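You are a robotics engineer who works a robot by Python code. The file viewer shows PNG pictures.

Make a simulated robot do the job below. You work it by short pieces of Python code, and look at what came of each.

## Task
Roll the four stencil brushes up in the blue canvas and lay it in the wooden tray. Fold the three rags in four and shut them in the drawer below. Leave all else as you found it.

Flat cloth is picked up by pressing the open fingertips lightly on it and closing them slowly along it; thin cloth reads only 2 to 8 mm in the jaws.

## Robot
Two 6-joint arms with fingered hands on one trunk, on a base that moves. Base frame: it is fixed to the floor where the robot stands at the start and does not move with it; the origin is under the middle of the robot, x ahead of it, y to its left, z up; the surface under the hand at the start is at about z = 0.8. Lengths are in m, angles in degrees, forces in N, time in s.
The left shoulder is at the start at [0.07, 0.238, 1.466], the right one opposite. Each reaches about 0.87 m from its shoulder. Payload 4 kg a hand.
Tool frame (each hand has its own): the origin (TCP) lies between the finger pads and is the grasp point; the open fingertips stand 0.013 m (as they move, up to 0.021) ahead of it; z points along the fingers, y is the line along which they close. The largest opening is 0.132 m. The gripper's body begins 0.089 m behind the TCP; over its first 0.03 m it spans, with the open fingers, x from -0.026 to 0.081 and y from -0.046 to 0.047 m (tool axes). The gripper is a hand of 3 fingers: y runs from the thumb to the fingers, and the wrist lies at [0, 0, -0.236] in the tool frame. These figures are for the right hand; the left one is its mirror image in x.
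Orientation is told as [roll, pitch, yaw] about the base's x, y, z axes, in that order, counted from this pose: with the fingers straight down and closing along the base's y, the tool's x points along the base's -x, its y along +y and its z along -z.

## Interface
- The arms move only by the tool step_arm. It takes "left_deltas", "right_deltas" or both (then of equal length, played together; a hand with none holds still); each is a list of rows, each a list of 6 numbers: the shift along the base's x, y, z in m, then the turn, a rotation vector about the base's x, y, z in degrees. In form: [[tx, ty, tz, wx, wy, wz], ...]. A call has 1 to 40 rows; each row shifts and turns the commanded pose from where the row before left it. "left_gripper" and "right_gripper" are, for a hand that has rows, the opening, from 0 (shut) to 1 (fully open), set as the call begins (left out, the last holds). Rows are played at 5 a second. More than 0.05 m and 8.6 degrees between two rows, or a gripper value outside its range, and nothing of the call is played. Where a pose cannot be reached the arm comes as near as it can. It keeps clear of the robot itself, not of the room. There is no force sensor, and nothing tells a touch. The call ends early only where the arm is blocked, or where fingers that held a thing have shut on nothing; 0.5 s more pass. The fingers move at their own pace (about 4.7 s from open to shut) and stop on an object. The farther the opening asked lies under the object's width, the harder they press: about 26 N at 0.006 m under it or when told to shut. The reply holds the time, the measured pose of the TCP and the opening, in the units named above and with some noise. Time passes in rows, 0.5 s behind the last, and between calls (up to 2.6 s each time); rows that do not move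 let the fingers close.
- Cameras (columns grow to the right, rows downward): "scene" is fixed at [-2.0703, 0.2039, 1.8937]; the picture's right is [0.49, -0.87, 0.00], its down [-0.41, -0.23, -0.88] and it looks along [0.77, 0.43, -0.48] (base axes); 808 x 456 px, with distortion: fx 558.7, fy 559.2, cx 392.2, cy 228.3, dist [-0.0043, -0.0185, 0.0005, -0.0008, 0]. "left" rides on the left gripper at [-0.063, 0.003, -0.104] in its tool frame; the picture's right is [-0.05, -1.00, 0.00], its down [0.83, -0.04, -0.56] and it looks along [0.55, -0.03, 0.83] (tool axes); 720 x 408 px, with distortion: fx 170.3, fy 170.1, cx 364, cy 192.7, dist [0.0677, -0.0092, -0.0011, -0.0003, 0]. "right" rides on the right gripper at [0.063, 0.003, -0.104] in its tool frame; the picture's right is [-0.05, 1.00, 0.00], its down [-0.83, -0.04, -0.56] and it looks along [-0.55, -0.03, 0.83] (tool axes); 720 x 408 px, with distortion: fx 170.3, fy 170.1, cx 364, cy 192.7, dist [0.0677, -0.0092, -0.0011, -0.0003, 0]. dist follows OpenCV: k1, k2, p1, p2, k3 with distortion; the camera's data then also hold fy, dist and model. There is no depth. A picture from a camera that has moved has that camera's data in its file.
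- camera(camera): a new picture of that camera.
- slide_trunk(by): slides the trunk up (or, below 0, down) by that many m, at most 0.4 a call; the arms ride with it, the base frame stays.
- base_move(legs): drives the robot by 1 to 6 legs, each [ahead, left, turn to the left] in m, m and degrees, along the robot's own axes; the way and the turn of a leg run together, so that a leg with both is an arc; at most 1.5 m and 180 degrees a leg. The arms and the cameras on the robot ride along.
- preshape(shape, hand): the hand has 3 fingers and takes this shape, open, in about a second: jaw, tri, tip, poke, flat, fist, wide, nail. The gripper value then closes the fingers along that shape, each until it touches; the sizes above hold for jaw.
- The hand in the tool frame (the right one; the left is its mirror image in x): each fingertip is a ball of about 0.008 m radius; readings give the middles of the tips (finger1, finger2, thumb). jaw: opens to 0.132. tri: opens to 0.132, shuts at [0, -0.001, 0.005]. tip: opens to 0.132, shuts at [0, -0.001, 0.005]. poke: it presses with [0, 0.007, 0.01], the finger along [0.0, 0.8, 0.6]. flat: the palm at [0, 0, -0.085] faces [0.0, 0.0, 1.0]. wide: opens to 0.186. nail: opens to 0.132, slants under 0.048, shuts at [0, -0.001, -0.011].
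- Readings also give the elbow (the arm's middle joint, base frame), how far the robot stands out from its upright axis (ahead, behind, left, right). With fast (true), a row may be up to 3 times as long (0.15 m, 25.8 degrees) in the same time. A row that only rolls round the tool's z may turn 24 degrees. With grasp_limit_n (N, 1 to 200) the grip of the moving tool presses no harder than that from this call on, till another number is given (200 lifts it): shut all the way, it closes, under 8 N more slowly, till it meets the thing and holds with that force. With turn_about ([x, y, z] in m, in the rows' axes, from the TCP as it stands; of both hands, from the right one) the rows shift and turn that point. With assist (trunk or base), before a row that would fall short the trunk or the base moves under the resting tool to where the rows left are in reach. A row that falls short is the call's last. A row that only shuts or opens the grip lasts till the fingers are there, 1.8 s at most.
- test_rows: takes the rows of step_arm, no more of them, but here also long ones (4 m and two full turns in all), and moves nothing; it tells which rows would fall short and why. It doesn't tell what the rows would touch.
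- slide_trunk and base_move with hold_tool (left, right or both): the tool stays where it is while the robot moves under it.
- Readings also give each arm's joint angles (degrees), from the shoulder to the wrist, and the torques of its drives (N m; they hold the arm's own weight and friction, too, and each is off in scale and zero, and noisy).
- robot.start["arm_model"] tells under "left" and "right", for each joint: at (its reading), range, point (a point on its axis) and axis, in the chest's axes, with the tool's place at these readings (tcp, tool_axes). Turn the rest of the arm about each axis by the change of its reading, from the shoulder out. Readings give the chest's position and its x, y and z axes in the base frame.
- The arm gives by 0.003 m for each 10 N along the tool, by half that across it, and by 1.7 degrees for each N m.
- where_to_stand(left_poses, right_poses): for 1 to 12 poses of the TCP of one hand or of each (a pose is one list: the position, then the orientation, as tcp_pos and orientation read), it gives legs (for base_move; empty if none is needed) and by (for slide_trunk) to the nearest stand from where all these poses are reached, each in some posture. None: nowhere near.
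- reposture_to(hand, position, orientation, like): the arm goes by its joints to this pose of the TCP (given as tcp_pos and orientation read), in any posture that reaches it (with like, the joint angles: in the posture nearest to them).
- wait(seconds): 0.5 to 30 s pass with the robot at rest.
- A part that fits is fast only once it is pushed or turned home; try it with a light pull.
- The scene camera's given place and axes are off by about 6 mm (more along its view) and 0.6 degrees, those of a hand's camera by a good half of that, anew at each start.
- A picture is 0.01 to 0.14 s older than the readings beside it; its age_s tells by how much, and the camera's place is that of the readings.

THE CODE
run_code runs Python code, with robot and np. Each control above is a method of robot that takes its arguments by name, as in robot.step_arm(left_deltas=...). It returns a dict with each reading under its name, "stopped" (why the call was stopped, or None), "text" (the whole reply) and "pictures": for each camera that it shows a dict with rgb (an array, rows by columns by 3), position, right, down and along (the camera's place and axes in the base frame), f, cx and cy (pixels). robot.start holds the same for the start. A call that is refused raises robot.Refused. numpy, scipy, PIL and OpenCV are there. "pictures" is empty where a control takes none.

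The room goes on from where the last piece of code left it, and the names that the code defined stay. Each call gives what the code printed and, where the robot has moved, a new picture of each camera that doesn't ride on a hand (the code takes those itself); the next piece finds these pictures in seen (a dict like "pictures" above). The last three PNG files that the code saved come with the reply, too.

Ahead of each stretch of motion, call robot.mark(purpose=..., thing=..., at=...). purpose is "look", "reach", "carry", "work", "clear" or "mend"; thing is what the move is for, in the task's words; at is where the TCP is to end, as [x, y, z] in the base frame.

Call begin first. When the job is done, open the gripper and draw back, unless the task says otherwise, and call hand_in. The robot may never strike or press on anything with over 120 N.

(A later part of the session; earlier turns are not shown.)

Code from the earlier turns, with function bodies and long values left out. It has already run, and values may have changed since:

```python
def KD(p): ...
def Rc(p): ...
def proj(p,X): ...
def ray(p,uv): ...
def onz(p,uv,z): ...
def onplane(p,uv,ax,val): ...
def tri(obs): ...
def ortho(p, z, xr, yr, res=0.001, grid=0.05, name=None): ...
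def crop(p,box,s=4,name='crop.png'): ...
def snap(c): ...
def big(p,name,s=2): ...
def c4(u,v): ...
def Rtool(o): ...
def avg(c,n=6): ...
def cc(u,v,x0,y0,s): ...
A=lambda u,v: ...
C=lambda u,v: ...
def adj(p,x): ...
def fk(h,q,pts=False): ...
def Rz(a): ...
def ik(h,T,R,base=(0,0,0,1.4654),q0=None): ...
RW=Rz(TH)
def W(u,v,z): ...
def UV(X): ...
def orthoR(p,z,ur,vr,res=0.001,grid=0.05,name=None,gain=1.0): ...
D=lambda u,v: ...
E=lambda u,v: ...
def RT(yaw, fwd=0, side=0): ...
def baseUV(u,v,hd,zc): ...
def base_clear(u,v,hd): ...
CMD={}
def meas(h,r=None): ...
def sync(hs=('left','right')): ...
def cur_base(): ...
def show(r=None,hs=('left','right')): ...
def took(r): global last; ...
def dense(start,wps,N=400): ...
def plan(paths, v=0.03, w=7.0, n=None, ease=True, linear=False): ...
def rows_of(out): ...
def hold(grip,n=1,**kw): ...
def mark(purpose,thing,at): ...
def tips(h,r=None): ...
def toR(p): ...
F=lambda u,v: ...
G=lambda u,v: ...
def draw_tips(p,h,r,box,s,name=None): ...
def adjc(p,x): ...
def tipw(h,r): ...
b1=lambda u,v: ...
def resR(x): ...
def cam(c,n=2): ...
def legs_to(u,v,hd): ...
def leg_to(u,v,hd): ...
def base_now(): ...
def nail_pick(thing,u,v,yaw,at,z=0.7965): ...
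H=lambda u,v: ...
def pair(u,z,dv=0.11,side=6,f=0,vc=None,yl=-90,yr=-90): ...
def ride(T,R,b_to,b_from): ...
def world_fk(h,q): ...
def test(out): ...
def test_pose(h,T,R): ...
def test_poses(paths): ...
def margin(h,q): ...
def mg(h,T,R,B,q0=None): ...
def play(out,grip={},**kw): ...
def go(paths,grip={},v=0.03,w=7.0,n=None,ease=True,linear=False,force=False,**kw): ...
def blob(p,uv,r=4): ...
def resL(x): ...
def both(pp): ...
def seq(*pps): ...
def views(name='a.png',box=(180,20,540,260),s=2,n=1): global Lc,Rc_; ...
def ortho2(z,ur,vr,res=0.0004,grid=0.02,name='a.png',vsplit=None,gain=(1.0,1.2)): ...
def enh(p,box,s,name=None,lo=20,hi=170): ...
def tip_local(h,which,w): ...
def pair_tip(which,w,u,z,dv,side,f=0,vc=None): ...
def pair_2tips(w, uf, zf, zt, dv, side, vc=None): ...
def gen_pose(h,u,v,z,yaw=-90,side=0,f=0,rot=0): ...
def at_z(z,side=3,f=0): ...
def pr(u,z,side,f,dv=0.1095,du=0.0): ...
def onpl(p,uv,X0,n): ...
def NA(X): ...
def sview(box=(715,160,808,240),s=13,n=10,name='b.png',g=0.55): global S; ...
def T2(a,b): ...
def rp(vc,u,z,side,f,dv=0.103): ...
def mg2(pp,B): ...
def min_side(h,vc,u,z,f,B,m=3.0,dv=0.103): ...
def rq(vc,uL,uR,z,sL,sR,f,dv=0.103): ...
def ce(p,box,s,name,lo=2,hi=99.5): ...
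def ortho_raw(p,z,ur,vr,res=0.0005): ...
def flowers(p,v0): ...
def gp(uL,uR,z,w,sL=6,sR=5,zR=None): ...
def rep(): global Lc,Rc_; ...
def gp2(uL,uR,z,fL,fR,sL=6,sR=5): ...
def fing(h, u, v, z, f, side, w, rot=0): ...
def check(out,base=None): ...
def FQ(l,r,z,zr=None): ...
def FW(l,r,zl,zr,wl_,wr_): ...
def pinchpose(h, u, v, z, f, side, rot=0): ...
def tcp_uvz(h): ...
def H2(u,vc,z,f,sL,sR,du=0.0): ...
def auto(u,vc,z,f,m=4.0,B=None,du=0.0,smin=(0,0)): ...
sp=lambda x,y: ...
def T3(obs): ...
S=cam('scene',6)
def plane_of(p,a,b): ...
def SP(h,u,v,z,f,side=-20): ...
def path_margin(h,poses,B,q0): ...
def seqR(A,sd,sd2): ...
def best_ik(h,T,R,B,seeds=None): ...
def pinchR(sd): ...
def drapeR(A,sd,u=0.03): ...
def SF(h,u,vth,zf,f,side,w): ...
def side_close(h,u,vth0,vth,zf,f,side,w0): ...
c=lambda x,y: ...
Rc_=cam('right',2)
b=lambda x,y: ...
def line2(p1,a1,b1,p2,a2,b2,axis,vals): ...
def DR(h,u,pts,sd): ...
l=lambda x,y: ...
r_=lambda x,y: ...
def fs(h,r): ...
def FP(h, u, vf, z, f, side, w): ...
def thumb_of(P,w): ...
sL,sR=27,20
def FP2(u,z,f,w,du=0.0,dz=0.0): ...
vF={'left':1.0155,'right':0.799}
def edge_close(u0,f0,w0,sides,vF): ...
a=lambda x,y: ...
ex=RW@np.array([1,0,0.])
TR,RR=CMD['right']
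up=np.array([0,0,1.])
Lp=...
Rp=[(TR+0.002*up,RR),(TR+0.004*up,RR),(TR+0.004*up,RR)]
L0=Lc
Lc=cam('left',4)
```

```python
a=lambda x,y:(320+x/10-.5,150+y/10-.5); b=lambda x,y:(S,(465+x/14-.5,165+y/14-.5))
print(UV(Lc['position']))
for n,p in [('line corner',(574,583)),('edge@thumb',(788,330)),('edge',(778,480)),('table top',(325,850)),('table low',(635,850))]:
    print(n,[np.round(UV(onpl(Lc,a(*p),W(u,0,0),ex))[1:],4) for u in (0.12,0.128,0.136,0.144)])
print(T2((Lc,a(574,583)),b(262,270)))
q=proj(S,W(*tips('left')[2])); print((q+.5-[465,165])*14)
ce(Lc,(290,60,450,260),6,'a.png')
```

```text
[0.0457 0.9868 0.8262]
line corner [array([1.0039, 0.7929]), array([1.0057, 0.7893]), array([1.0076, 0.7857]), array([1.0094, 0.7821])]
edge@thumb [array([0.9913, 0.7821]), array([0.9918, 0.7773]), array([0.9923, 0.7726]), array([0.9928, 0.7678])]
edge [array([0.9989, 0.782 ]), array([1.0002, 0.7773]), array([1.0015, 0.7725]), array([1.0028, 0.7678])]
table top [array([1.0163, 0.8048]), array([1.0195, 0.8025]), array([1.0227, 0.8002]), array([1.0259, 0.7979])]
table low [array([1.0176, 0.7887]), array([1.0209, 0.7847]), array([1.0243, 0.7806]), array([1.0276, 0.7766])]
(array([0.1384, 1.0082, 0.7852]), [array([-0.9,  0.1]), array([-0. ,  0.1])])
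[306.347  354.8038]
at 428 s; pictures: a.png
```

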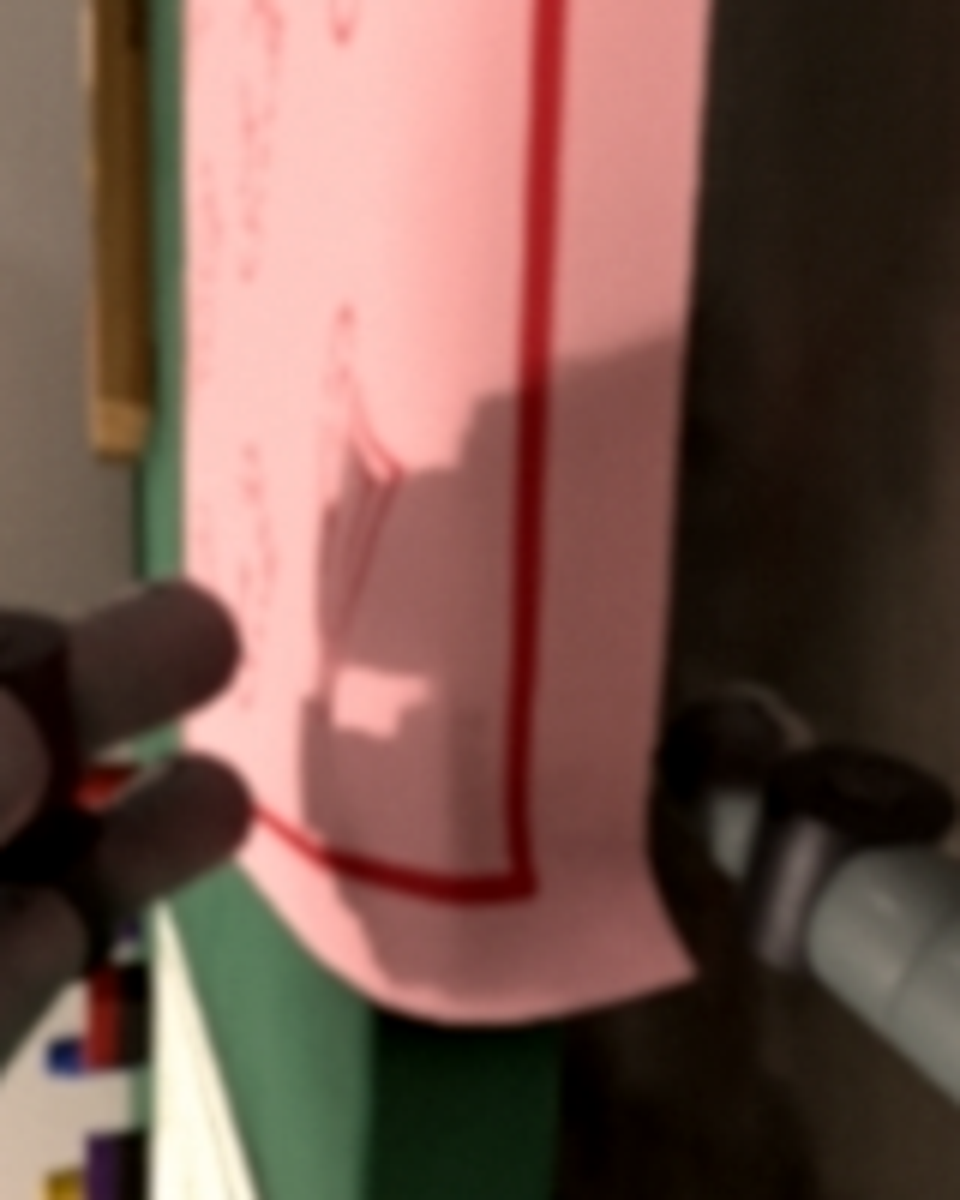

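```python
def TP(h,u,v,z,f,side,w,rot=0):
    _,R=gen_pose(h,0,0,0,side=side,f=f,rot=rot); off=RW.T@R@np.array([0,-(w/2+0.009),0.004]); return (W(u-off[0],v-off[1],z-off[2]),R)
vt=0.9985
go({'left':[TP('left',u,vt,z,72,sL,0.05) for u,z in [(0.1475,0.7635),(0.141,0.7655),(0.134,0.769),(0.1315,0.778),(0.133,0.788)]]},v=0.0045,ease=False)
print(tips('left'))
Lc=cam('left',3); ce(Lc,(290,60,450,260),6,'a.png')
```

```text
check left rows 11 min margin 3.1 at 10 worst err 0.0001 q end [  -6.   -6.    0.   61.  117.  -29. -127.]
t 430.1 stopped None base [-0.302, 0.9523, -4.5] chest z 1.4101
left uvz [0.1397 0.999  0.8222] err mm [-0.4 -1.3  0.8] rot err [ 0.2 -0.   0.3] w 0.0493 q [-6.3, -6.6, 0.0, 61.7, 116.9, -28.2, -127.0] tq [4.64, -2.52, 0.34, 4.73, 0.39, -0.59, 0.11]
[[0.149  0.9858 0.8543]
 [0.1589 1.0082 0.8487]
 [0.1327 0.9966 0.7889]]
at 430 s; pictures: scene, a.png
```

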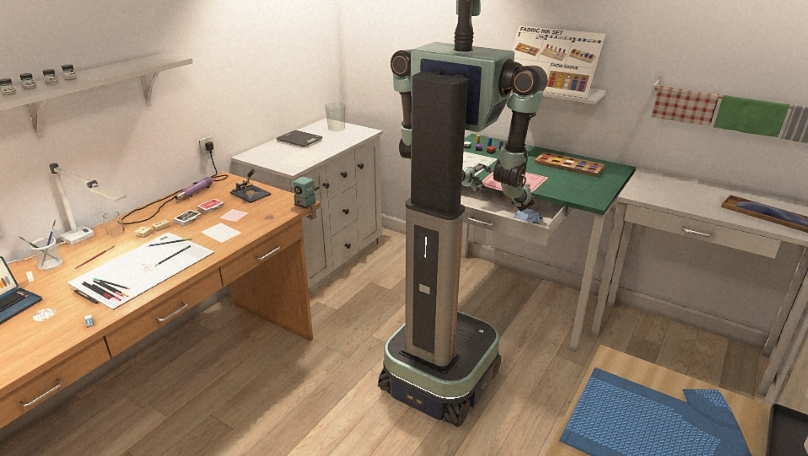

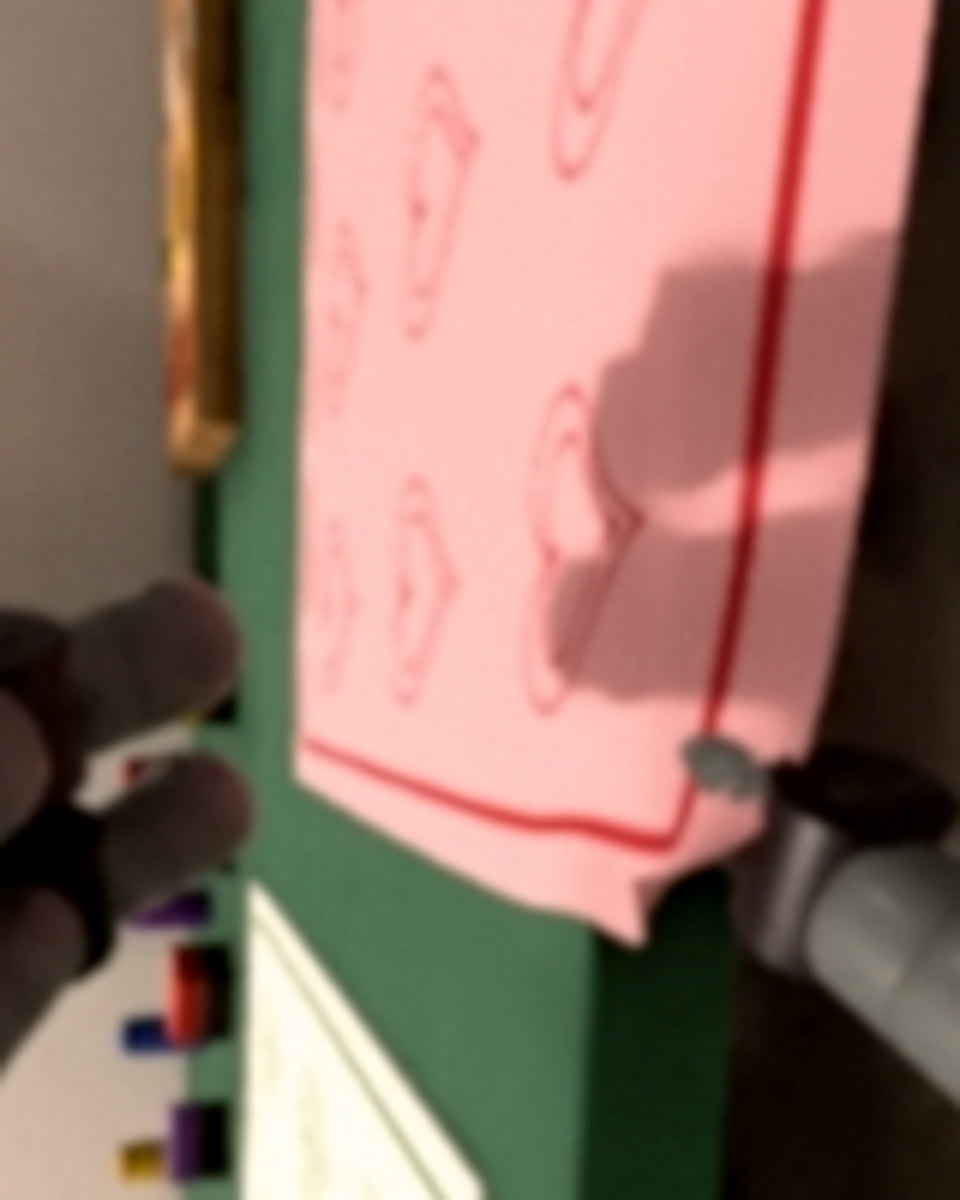

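```python
ps=[TP('left',0.1335+0.0002*k,vt,0.788,72,sL,max(0.008,0.05-0.0056*k)) for k in range(1,9)]
out={'left':ps}; check(out); r=play(out,{'left':0.008},grasp_limit_n=20); print(tips('left'))
Lc=cam('left',2); ce(Lc,(290,100,450,260),5,'a.png')
T,R=CMD['left']; out={'left':[(T+0.0015*k*up,R) for k in (1,2,3,4)]}
r=play(out,{'left':0.0}); show(r); print(tips('left'))
views('b.png',(260,80,460,260),4,2)
```

```text
check left rows 8 min margin 3.2 at 0 worst err 0.0001 q end [  -3.   -6.    0.   53.  125.  -31. -136.]
[[0.1357 0.9866 0.8104]
 [0.1455 1.0086 0.8067]
 [0.1345 0.9995 0.7975]]
t 433.4 stopped None base [-0.302, 0.9523, -4.5] chest z 1.41
left uvz [0.1349 0.9994 0.8063] err mm [-0.8 -0.9 -1.2] rot err [0.2 0.1 0.3] w 0.0006 q [-4.6, -6.3, 0.0, 56.4, 122.7, -30.0, -133.3] tq [7.21, -3.39, 0.35, 6.2, 0.51, -0.93, 0.14]
right uvz [0.1182 0.8073 0.8046] err mm [-1.2 -1.2  0.8] rot err [-0.  -0.1 -0.2] w 0.0 q [-9.5, -4.6, 0.0, 61.7, 132.0, -26.4, -140.0] tq [4.42, -1.27, -0.26, 5.64, 0.24, -0.78, 0.03]
[[0.1335 0.9866 0.811 ]
 [0.1438 1.0091 0.8074]
 [0.1348 0.9985 0.8007]]
at 434 s; pictures: scene, a.png, b.png
```

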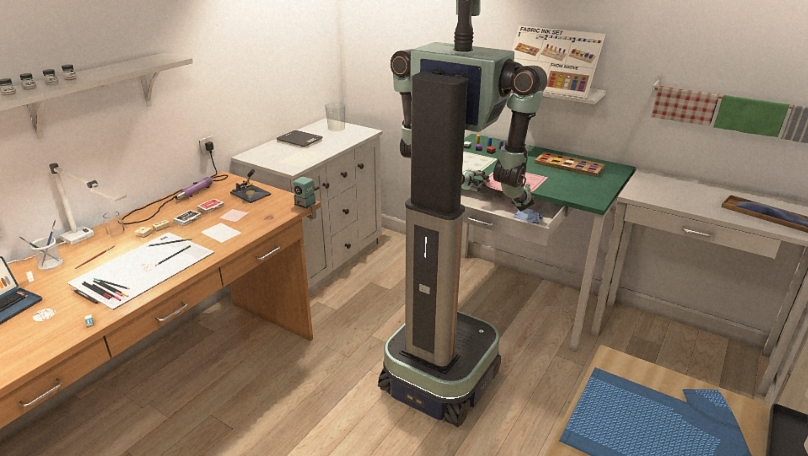

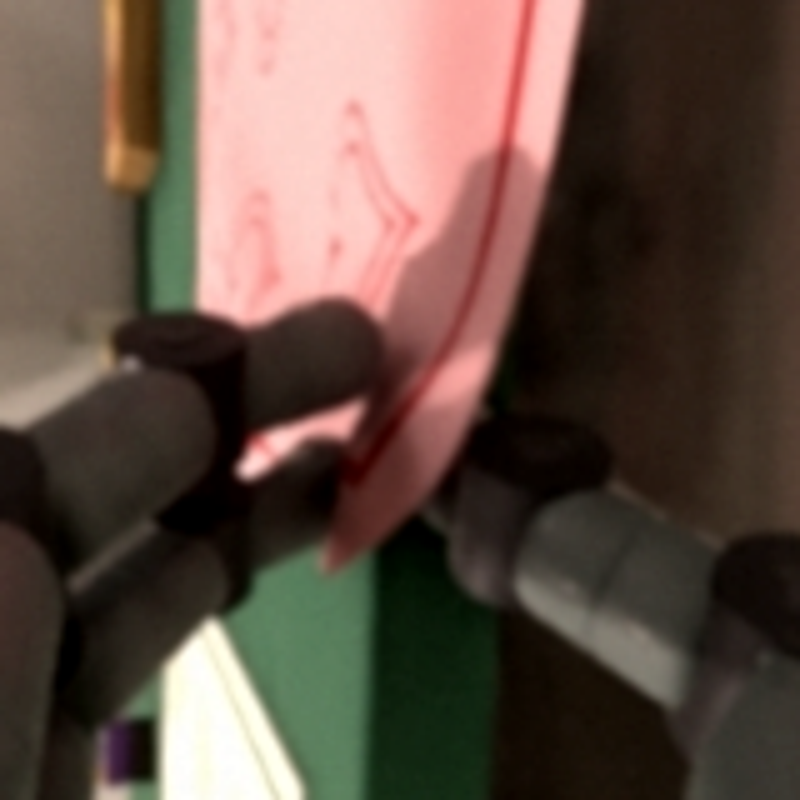

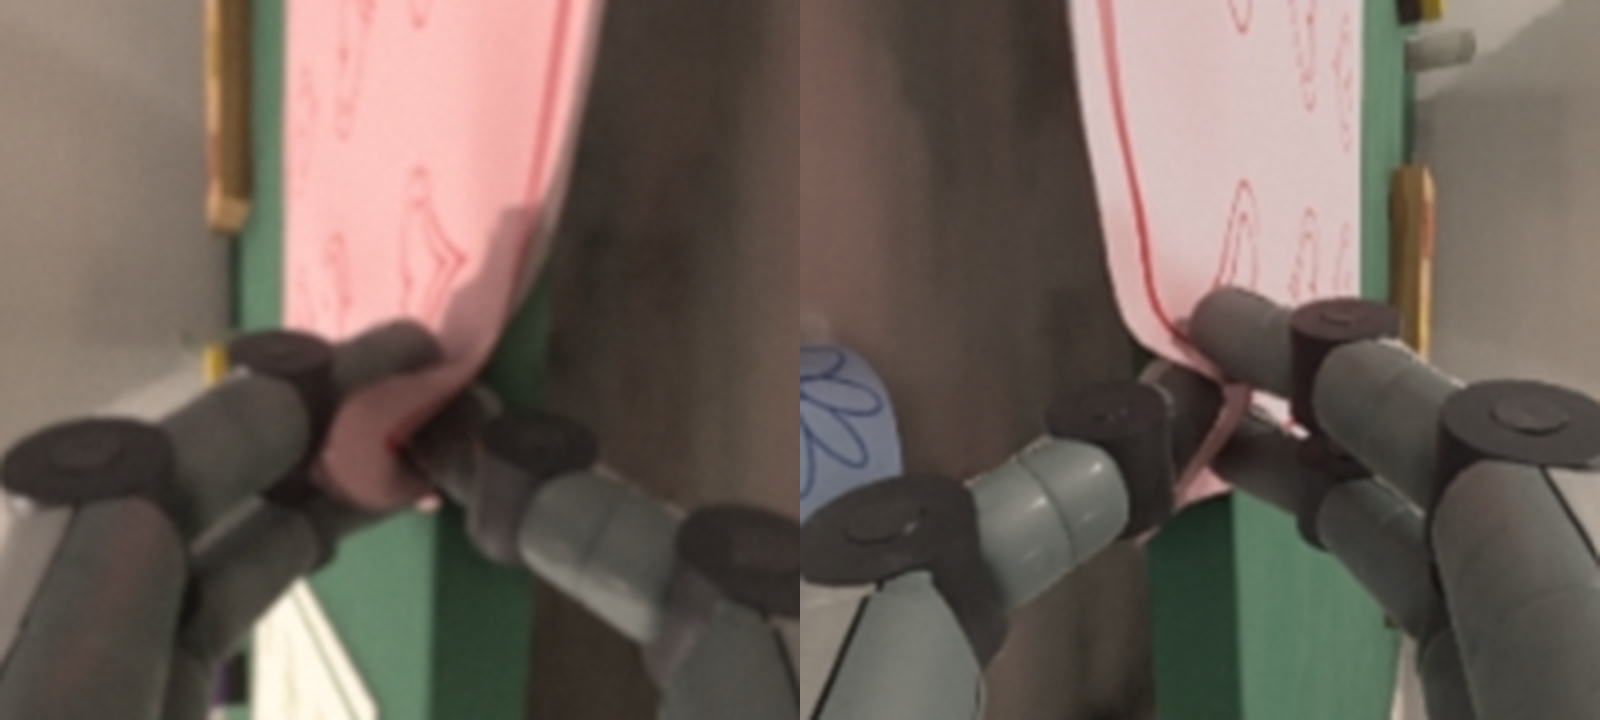

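```python
DV=0.096; vc=0.904
mark('work','pink rag',W(0.125,0.904,1.06))
P1=H2(0.125,vc,0.84,64,28,21,du=0.003); P2=auto(0.135,vc,0.93,48,m=3,smin=(28,21)); P3=auto(0.125,vc,1.06,32,m=3,smin=(28,21))
go(seq(P1),v=0.012,w=5)
views('b.png',(200,20,520,280),3,1)
```

```text
(0.135, 0.904, 0.93, 48) [34, 21]
(0.125, 0.904, 1.06, 32) [37, 24]
check left rows 6 min margin 2.5 at 5 worst err 0.0001 q end [-11.  -7.   0.  76.  82. -26. -88.]
check right rows 6 min margin 6.7 at 5 worst err 0.0001 q end [-14.  -5.   0.  80.  80. -20. -85.]
t 435.6 stopped None base [-0.302, 0.9523, -4.5] chest z 1.4101
left uvz [0.1277 0.998  0.8399] err mm [-0.3 -2.  -0.1] rot err [ 0.3 -0.3  0.3] w 0.0 q [-11.5, -7.4, 0.0, 76.1, 82.1, -25.7, -89.2] tq [4.6, -2.32, 0.36, 5.06, 0.53, -0.26, 0.05]
right uvz [0.1213 0.8062 0.8405] err mm [-0.7 -1.8  0.5] rot err [ 0.1 -0.2 -0.2] w 0.0 q [-14.8, -5.0, 0.0, 80.4, 81.6, -20.3, -86.1] tq [4.26, -0.77, -0.15, 6.15, 0.39, -0.14, 0.0]
at 436 s; pictures: scene, b.png
```

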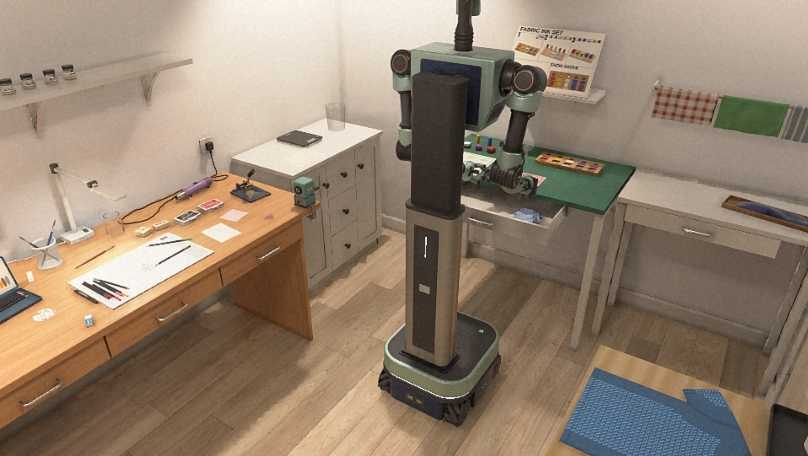

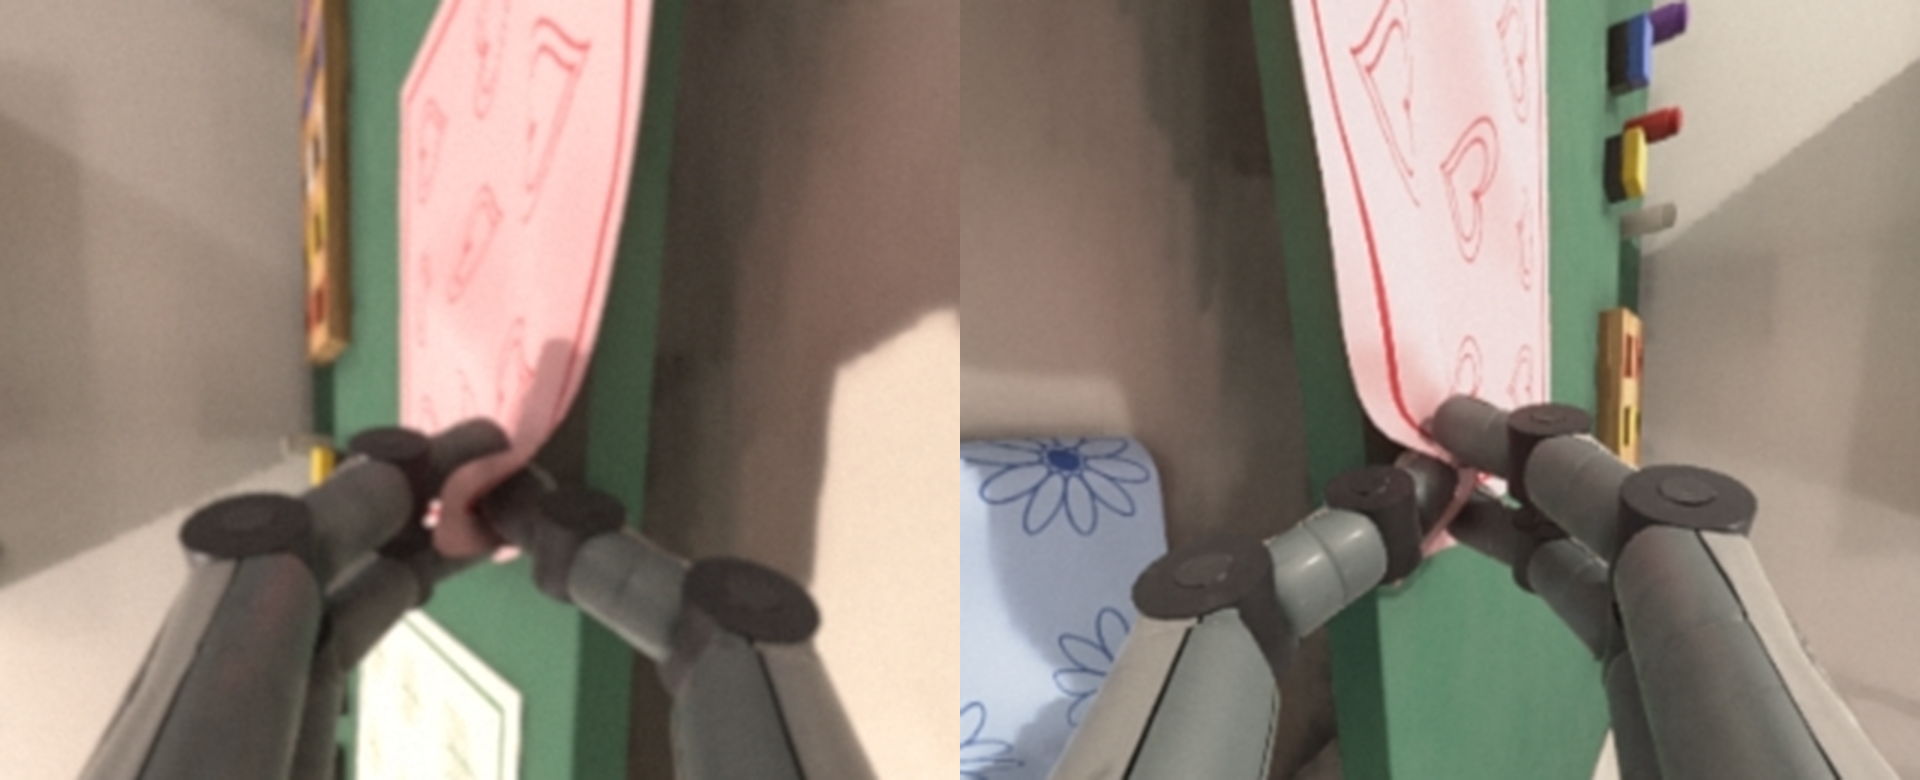

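```python
DV=0.0985
P2=auto(0.135,0.912,0.93,48,m=3,smin=(28,21),du=0.002); P3=auto(0.13,0.922,1.0,38,m=3,smin=(28,21),du=0.001); P4=auto(0.12,0.925,1.055,32,m=3,smin=(28,21))
go(seq(P2,P3,P4),v=0.02,w=5)
views('a.png',(0,0,720,408),1,1)
sview((440,110,600,230),8,4,'b.png',g=0.9)
```

```text
(0.135, 0.912, 0.93, 48) [31, 22]
(0.13, 0.922, 1.0, 38) [30, 27]
(0.12, 0.925, 1.055, 32) [31, 29]
check left rows 13 min margin 2.5 at 1 worst err 0.0001 q end [ -1.  -6.   0. 121.  26. -90.  -3.]
check right rows 13 min margin 3.6 at 7 worst err 0.0001 q end [ -1.  -8.   0. 122.  22. -91.  -4.]
t 441.6 stopped None base [-0.302, 0.9523, -4.5] chest z 1.4101
left uvz [0.1203 1.0222 1.0553] err mm [ 0.3 -1.3  0.3] rot err [ 0.2 -0.4  0.1] w 0.0 q [-1.0, -6.0, 0.0, 122.1, 25.6, -90.3, -3.4] tq [6.71, -1.47, 0.29, 5.18, 0.45, 0.44, 0.05]
right uvz [0.1194 0.8248 1.0557] err mm [-0.6 -1.7  0.7] rot err [ 0.2 -0.1 -0.4] w 0.0 q [-1.0, -7.8, 0.0, 122.7, 22.4, -91.3, -3.8] tq [8.02, -1.03, -0.13, 6.1, 0.42, 0.58, 0.0]
at 442 s; pictures: scene, a.png, b.png
```

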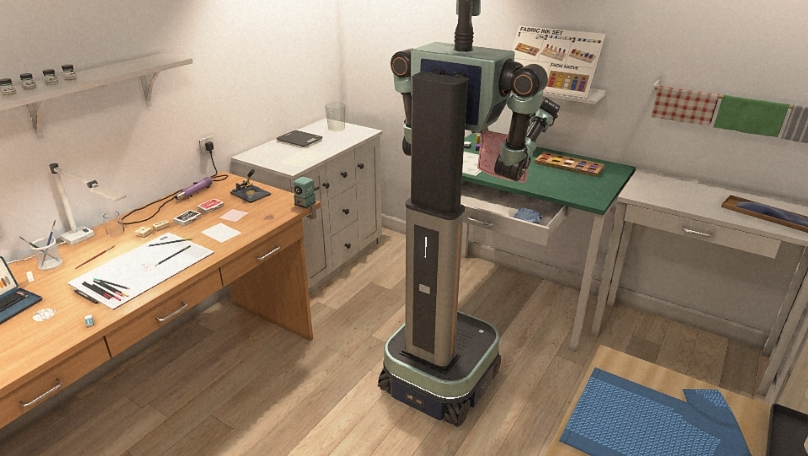

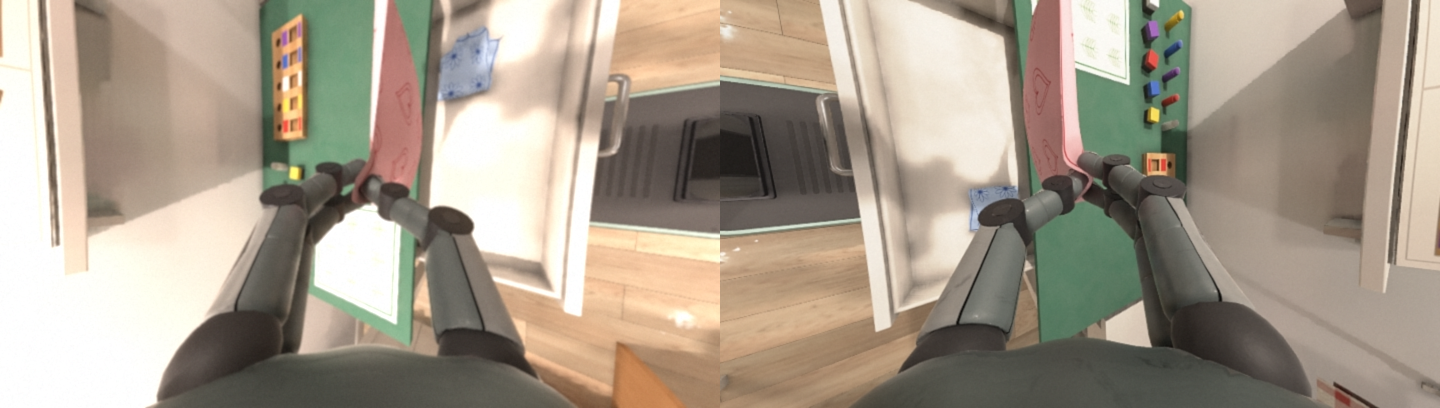

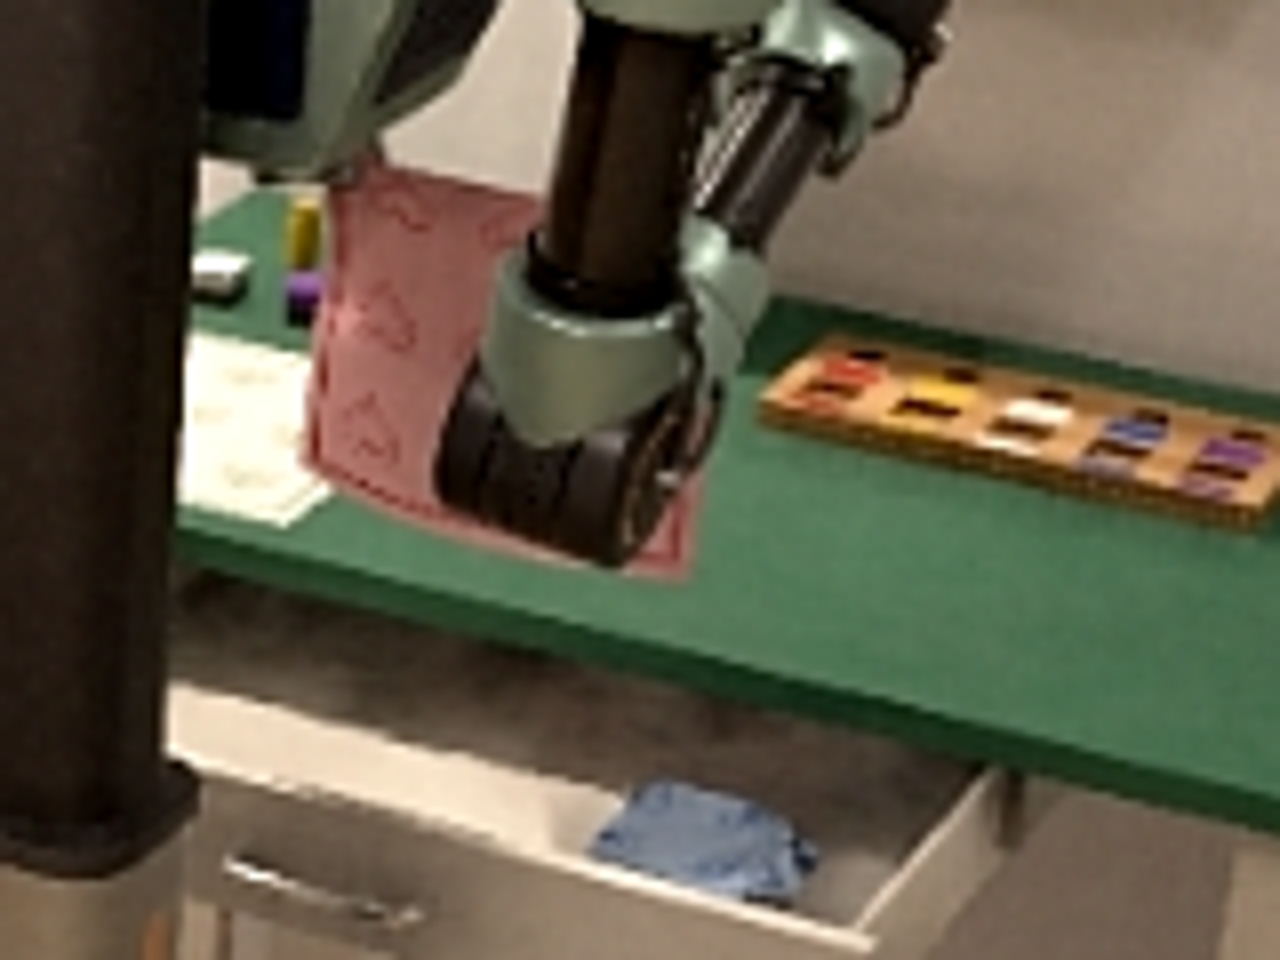

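```python
mark('carry','pink rag',W(0.12,0.56,1.055))
leg=leg_to(-0.37,0.57,0); print(leg)
took(robot.base_move(legs=[leg])); sync(); show(); print(base_now())
views('a.png',(0,0,720,408),1,1)
sview((500,120,660,240),8,4,'b.png',g=0.9)
```

```text
[0.003175189643251818, -0.3569710103388246, 0.20000000000000018]
t 445.3 stopped None base [-0.323, 0.5941, -4.2] chest z 1.4101
left uvz [0.1231 0.6629 1.0552] err mm [0. 0. 0.] rot err [0. 0. 0.] w 0.0 q [-1.0, -6.0, 0.0, 122.1, 25.7, -90.3, -3.4] tq [7.18, -1.57, 0.37, 5.42, 0.34, 0.34, 0.09]
right uvz [0.1232 0.4655 1.0554] err mm [0. 0. 0.] rot err [0. 0. 0.] w 0.0 q [-1.0, -7.8, 0.0, 122.7, 22.5, -91.3, -3.8] tq [7.46, -1.27, -0.14, 6.41, 0.46, 0.49, 0.03]
[-0.3666  0.5682  0.1   ]
at 445 s; pictures: scene, a.png, b.png
```

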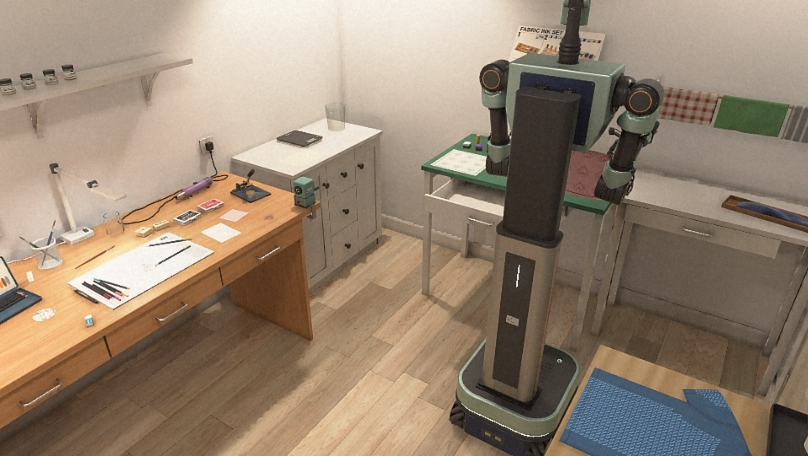

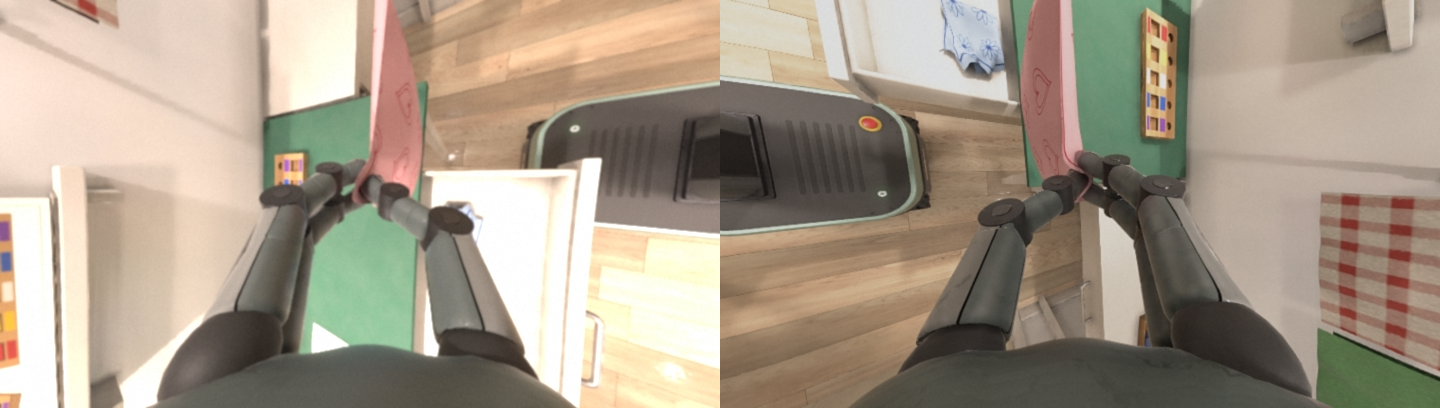

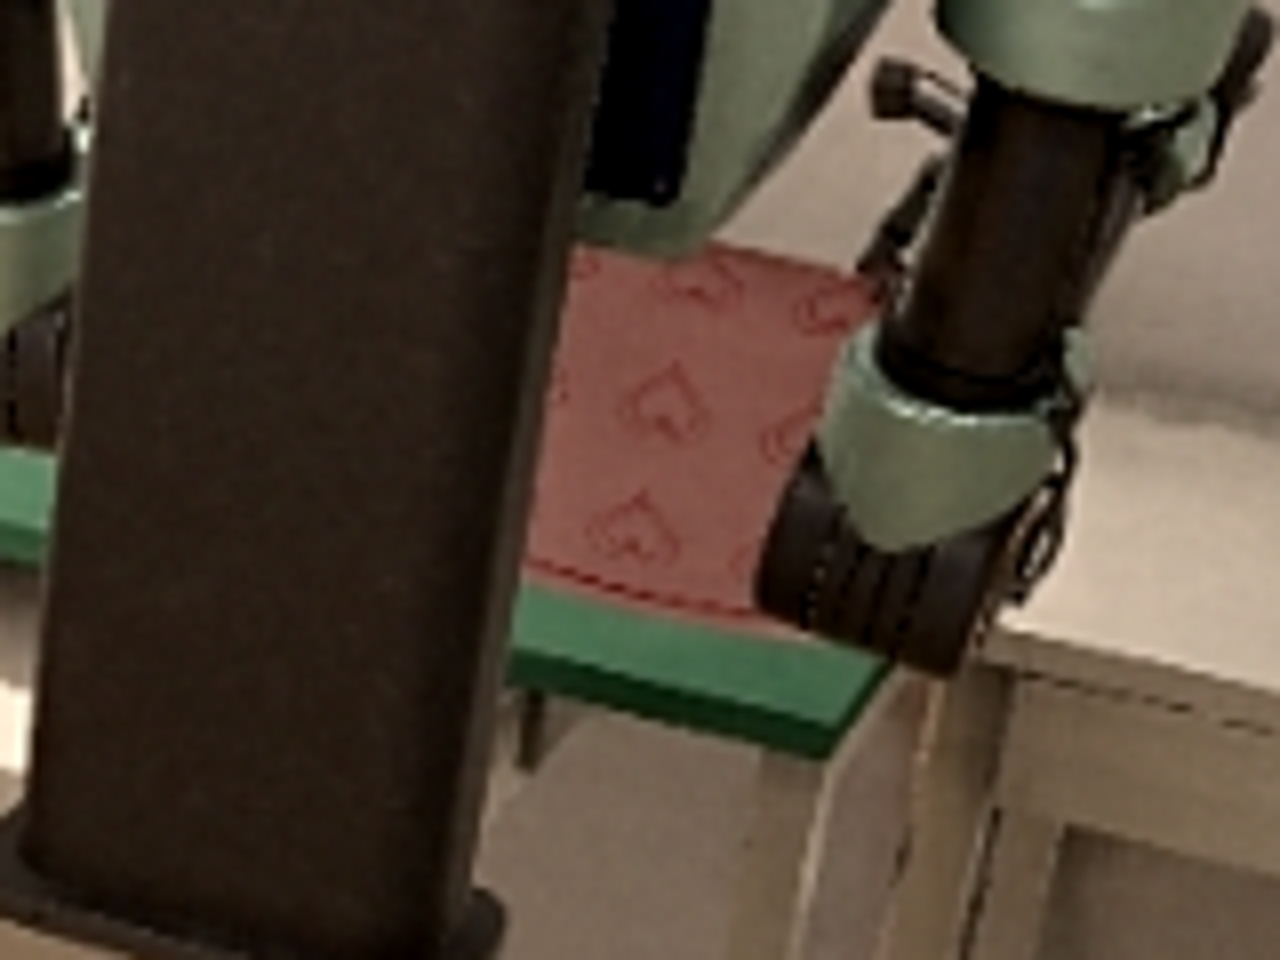

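```python
ey=RW@np.array([0,1,0.])
for p,v in [((300,463),1.047),((690,583),0.80),((450,535),0.95)]:
    print([np.round(UV(onpl(S,(440+p[0]/8-.5,110+p[1]/8-.5),W(0,vv,0),ey)),3) for vv in (v-0.005,v,v+0.005)])
ce(Lc,(340,0,460,220),5,'a.png'); ce(Rc_,(280,0,400,220),5,'b.png')
print(UV(Lc['position']),UV(Rc_['position']))
for p in [(389,0),(410,60),(421,110),(423,150),(415,180)]: print('L',[np.round(UV(onz(Lc,p,z)),3) for z in (0.83,)])
for p in [(313,0),(303,60),(303,110),(310,150),(322,178)]: print('R',[np.round(UV(onz(Rc_,p,z)),3) for z in (0.83,)])
```

```text
[array([0.13 , 1.042, 0.864]), array([0.141, 1.047, 0.859]), array([0.152, 1.052, 0.854])]
[array([0.109, 0.795, 0.858]), array([0.123, 0.8  , 0.851]), array([0.138, 0.805, 0.844])]
[array([0.127, 0.945, 0.843]), array([0.14 , 0.95 , 0.837]), array([0.152, 0.955, 0.831])]
[0.0619 0.6602 1.1584] [0.0633 0.467  1.1598]
L [array([0.223, 0.311, 0.83 ])]
L [array([0.173, 0.43 , 0.83 ])]
L [array([0.145, 0.522, 0.83 ])]
L [array([0.136, 0.594, 0.83 ])]
L [array([0.147, 0.649, 0.83 ])]
R [array([0.172, 0.776, 0.83 ])]
R [array([0.146, 0.677, 0.83 ])]
R [array([0.138, 0.594, 0.83 ])]
R [array([0.144, 0.525, 0.83 ])]
R [array([0.163, 0.473, 0.83 ])]
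at 445 s; pictures: a.png, b.png
```

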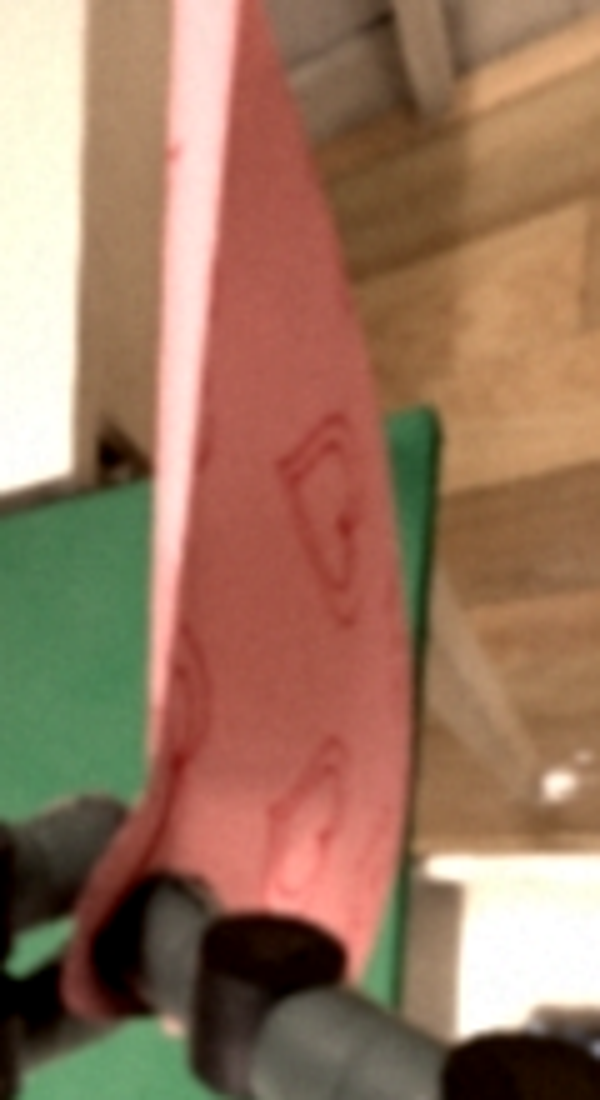

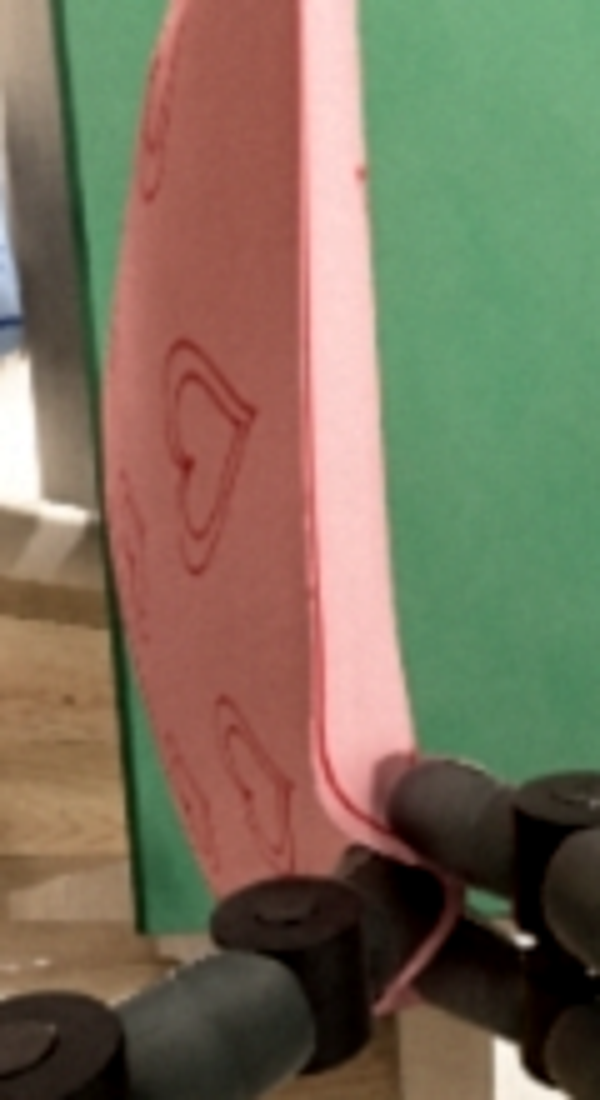

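```python
vc=0.5555; B=cur_base()
mark('work','pink rag',W(0.178,vc,0.829))
A_=lambda u,h,f,sm=(20,18): auto(u,vc,0.8+h,f,m=3.2,smin=sm)
Ps=[A_(0.09,0.24,27),A_(0.085,0.205,26),A_(0.15,0.203,26),A_(0.215,0.195,26),A_(0.265,0.15,26),A_(0.305,0.108,26),A_(0.312,0.098,26)]
go(seq(*Ps),v=0.016,w=5)
views('a.png',(0,0,720,408),1,1)
ortho2(0.802,(0.10,0.36),(0.39,0.73),0.0004,0.02,'c.png',gain=(1.0,1.1))
sview((540,150,660,230),10,4,'b.png',g=0.9)
```

```text
(0.09, 0.5555, 1.04, 27) [35, 26]
(0.085, 0.5555, 1.0050000000000001, 26) [34, 26]
(0.15, 0.5555, 1.0030000000000001, 26) [32, 23]
(0.215, 0.5555, 0.9950000000000001, 26) [30, 20]
(0.265, 0.5555, 0.9500000000000001, 26) [25, 18]
(0.305, 0.5555, 0.908, 26) [20, 18]
(0.312, 0.5555, 0.898, 26) [20, 18]
check left rows 24 min margin 2.2 at 0 worst err 0.0000 q end [ 34.  -8.   0.  49.  15. -58.  -7.]
check right rows 24 min margin 3.5 at 11 worst err 0.0001 q end [ 33.  -6.   0.  52.  14. -59.  -7.]
t 450.8 stopped None base [-0.323, 0.5941, -4.2] chest z 1.41
left uvz [0.3121 0.6548 0.8976] err mm [ 0.1  0.8 -0.4] rot err [-0.2  0.2  0.1] w 0.0 q [33.5, -7.1, 0.0, 50.4, 15.4, -58.6, -7.2] tq [15.77, -1.47, 0.3, 5.52, 0.29, 0.32, 0.11]
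right uvz [0.3119 0.4585 0.8977] err mm [-0.1  1.5 -0.3] rot err [-0.1  0.2  0.3] w 0.0 q [32.7, -6.1, 0.0, 52.4, 13.9, -59.7, -6.6] tq [16.26, -1.58, -0.19, 6.6, 0.18, 0.44, 0.02]
at 452 s; pictures: scene, a.png, c.png, b.png
```

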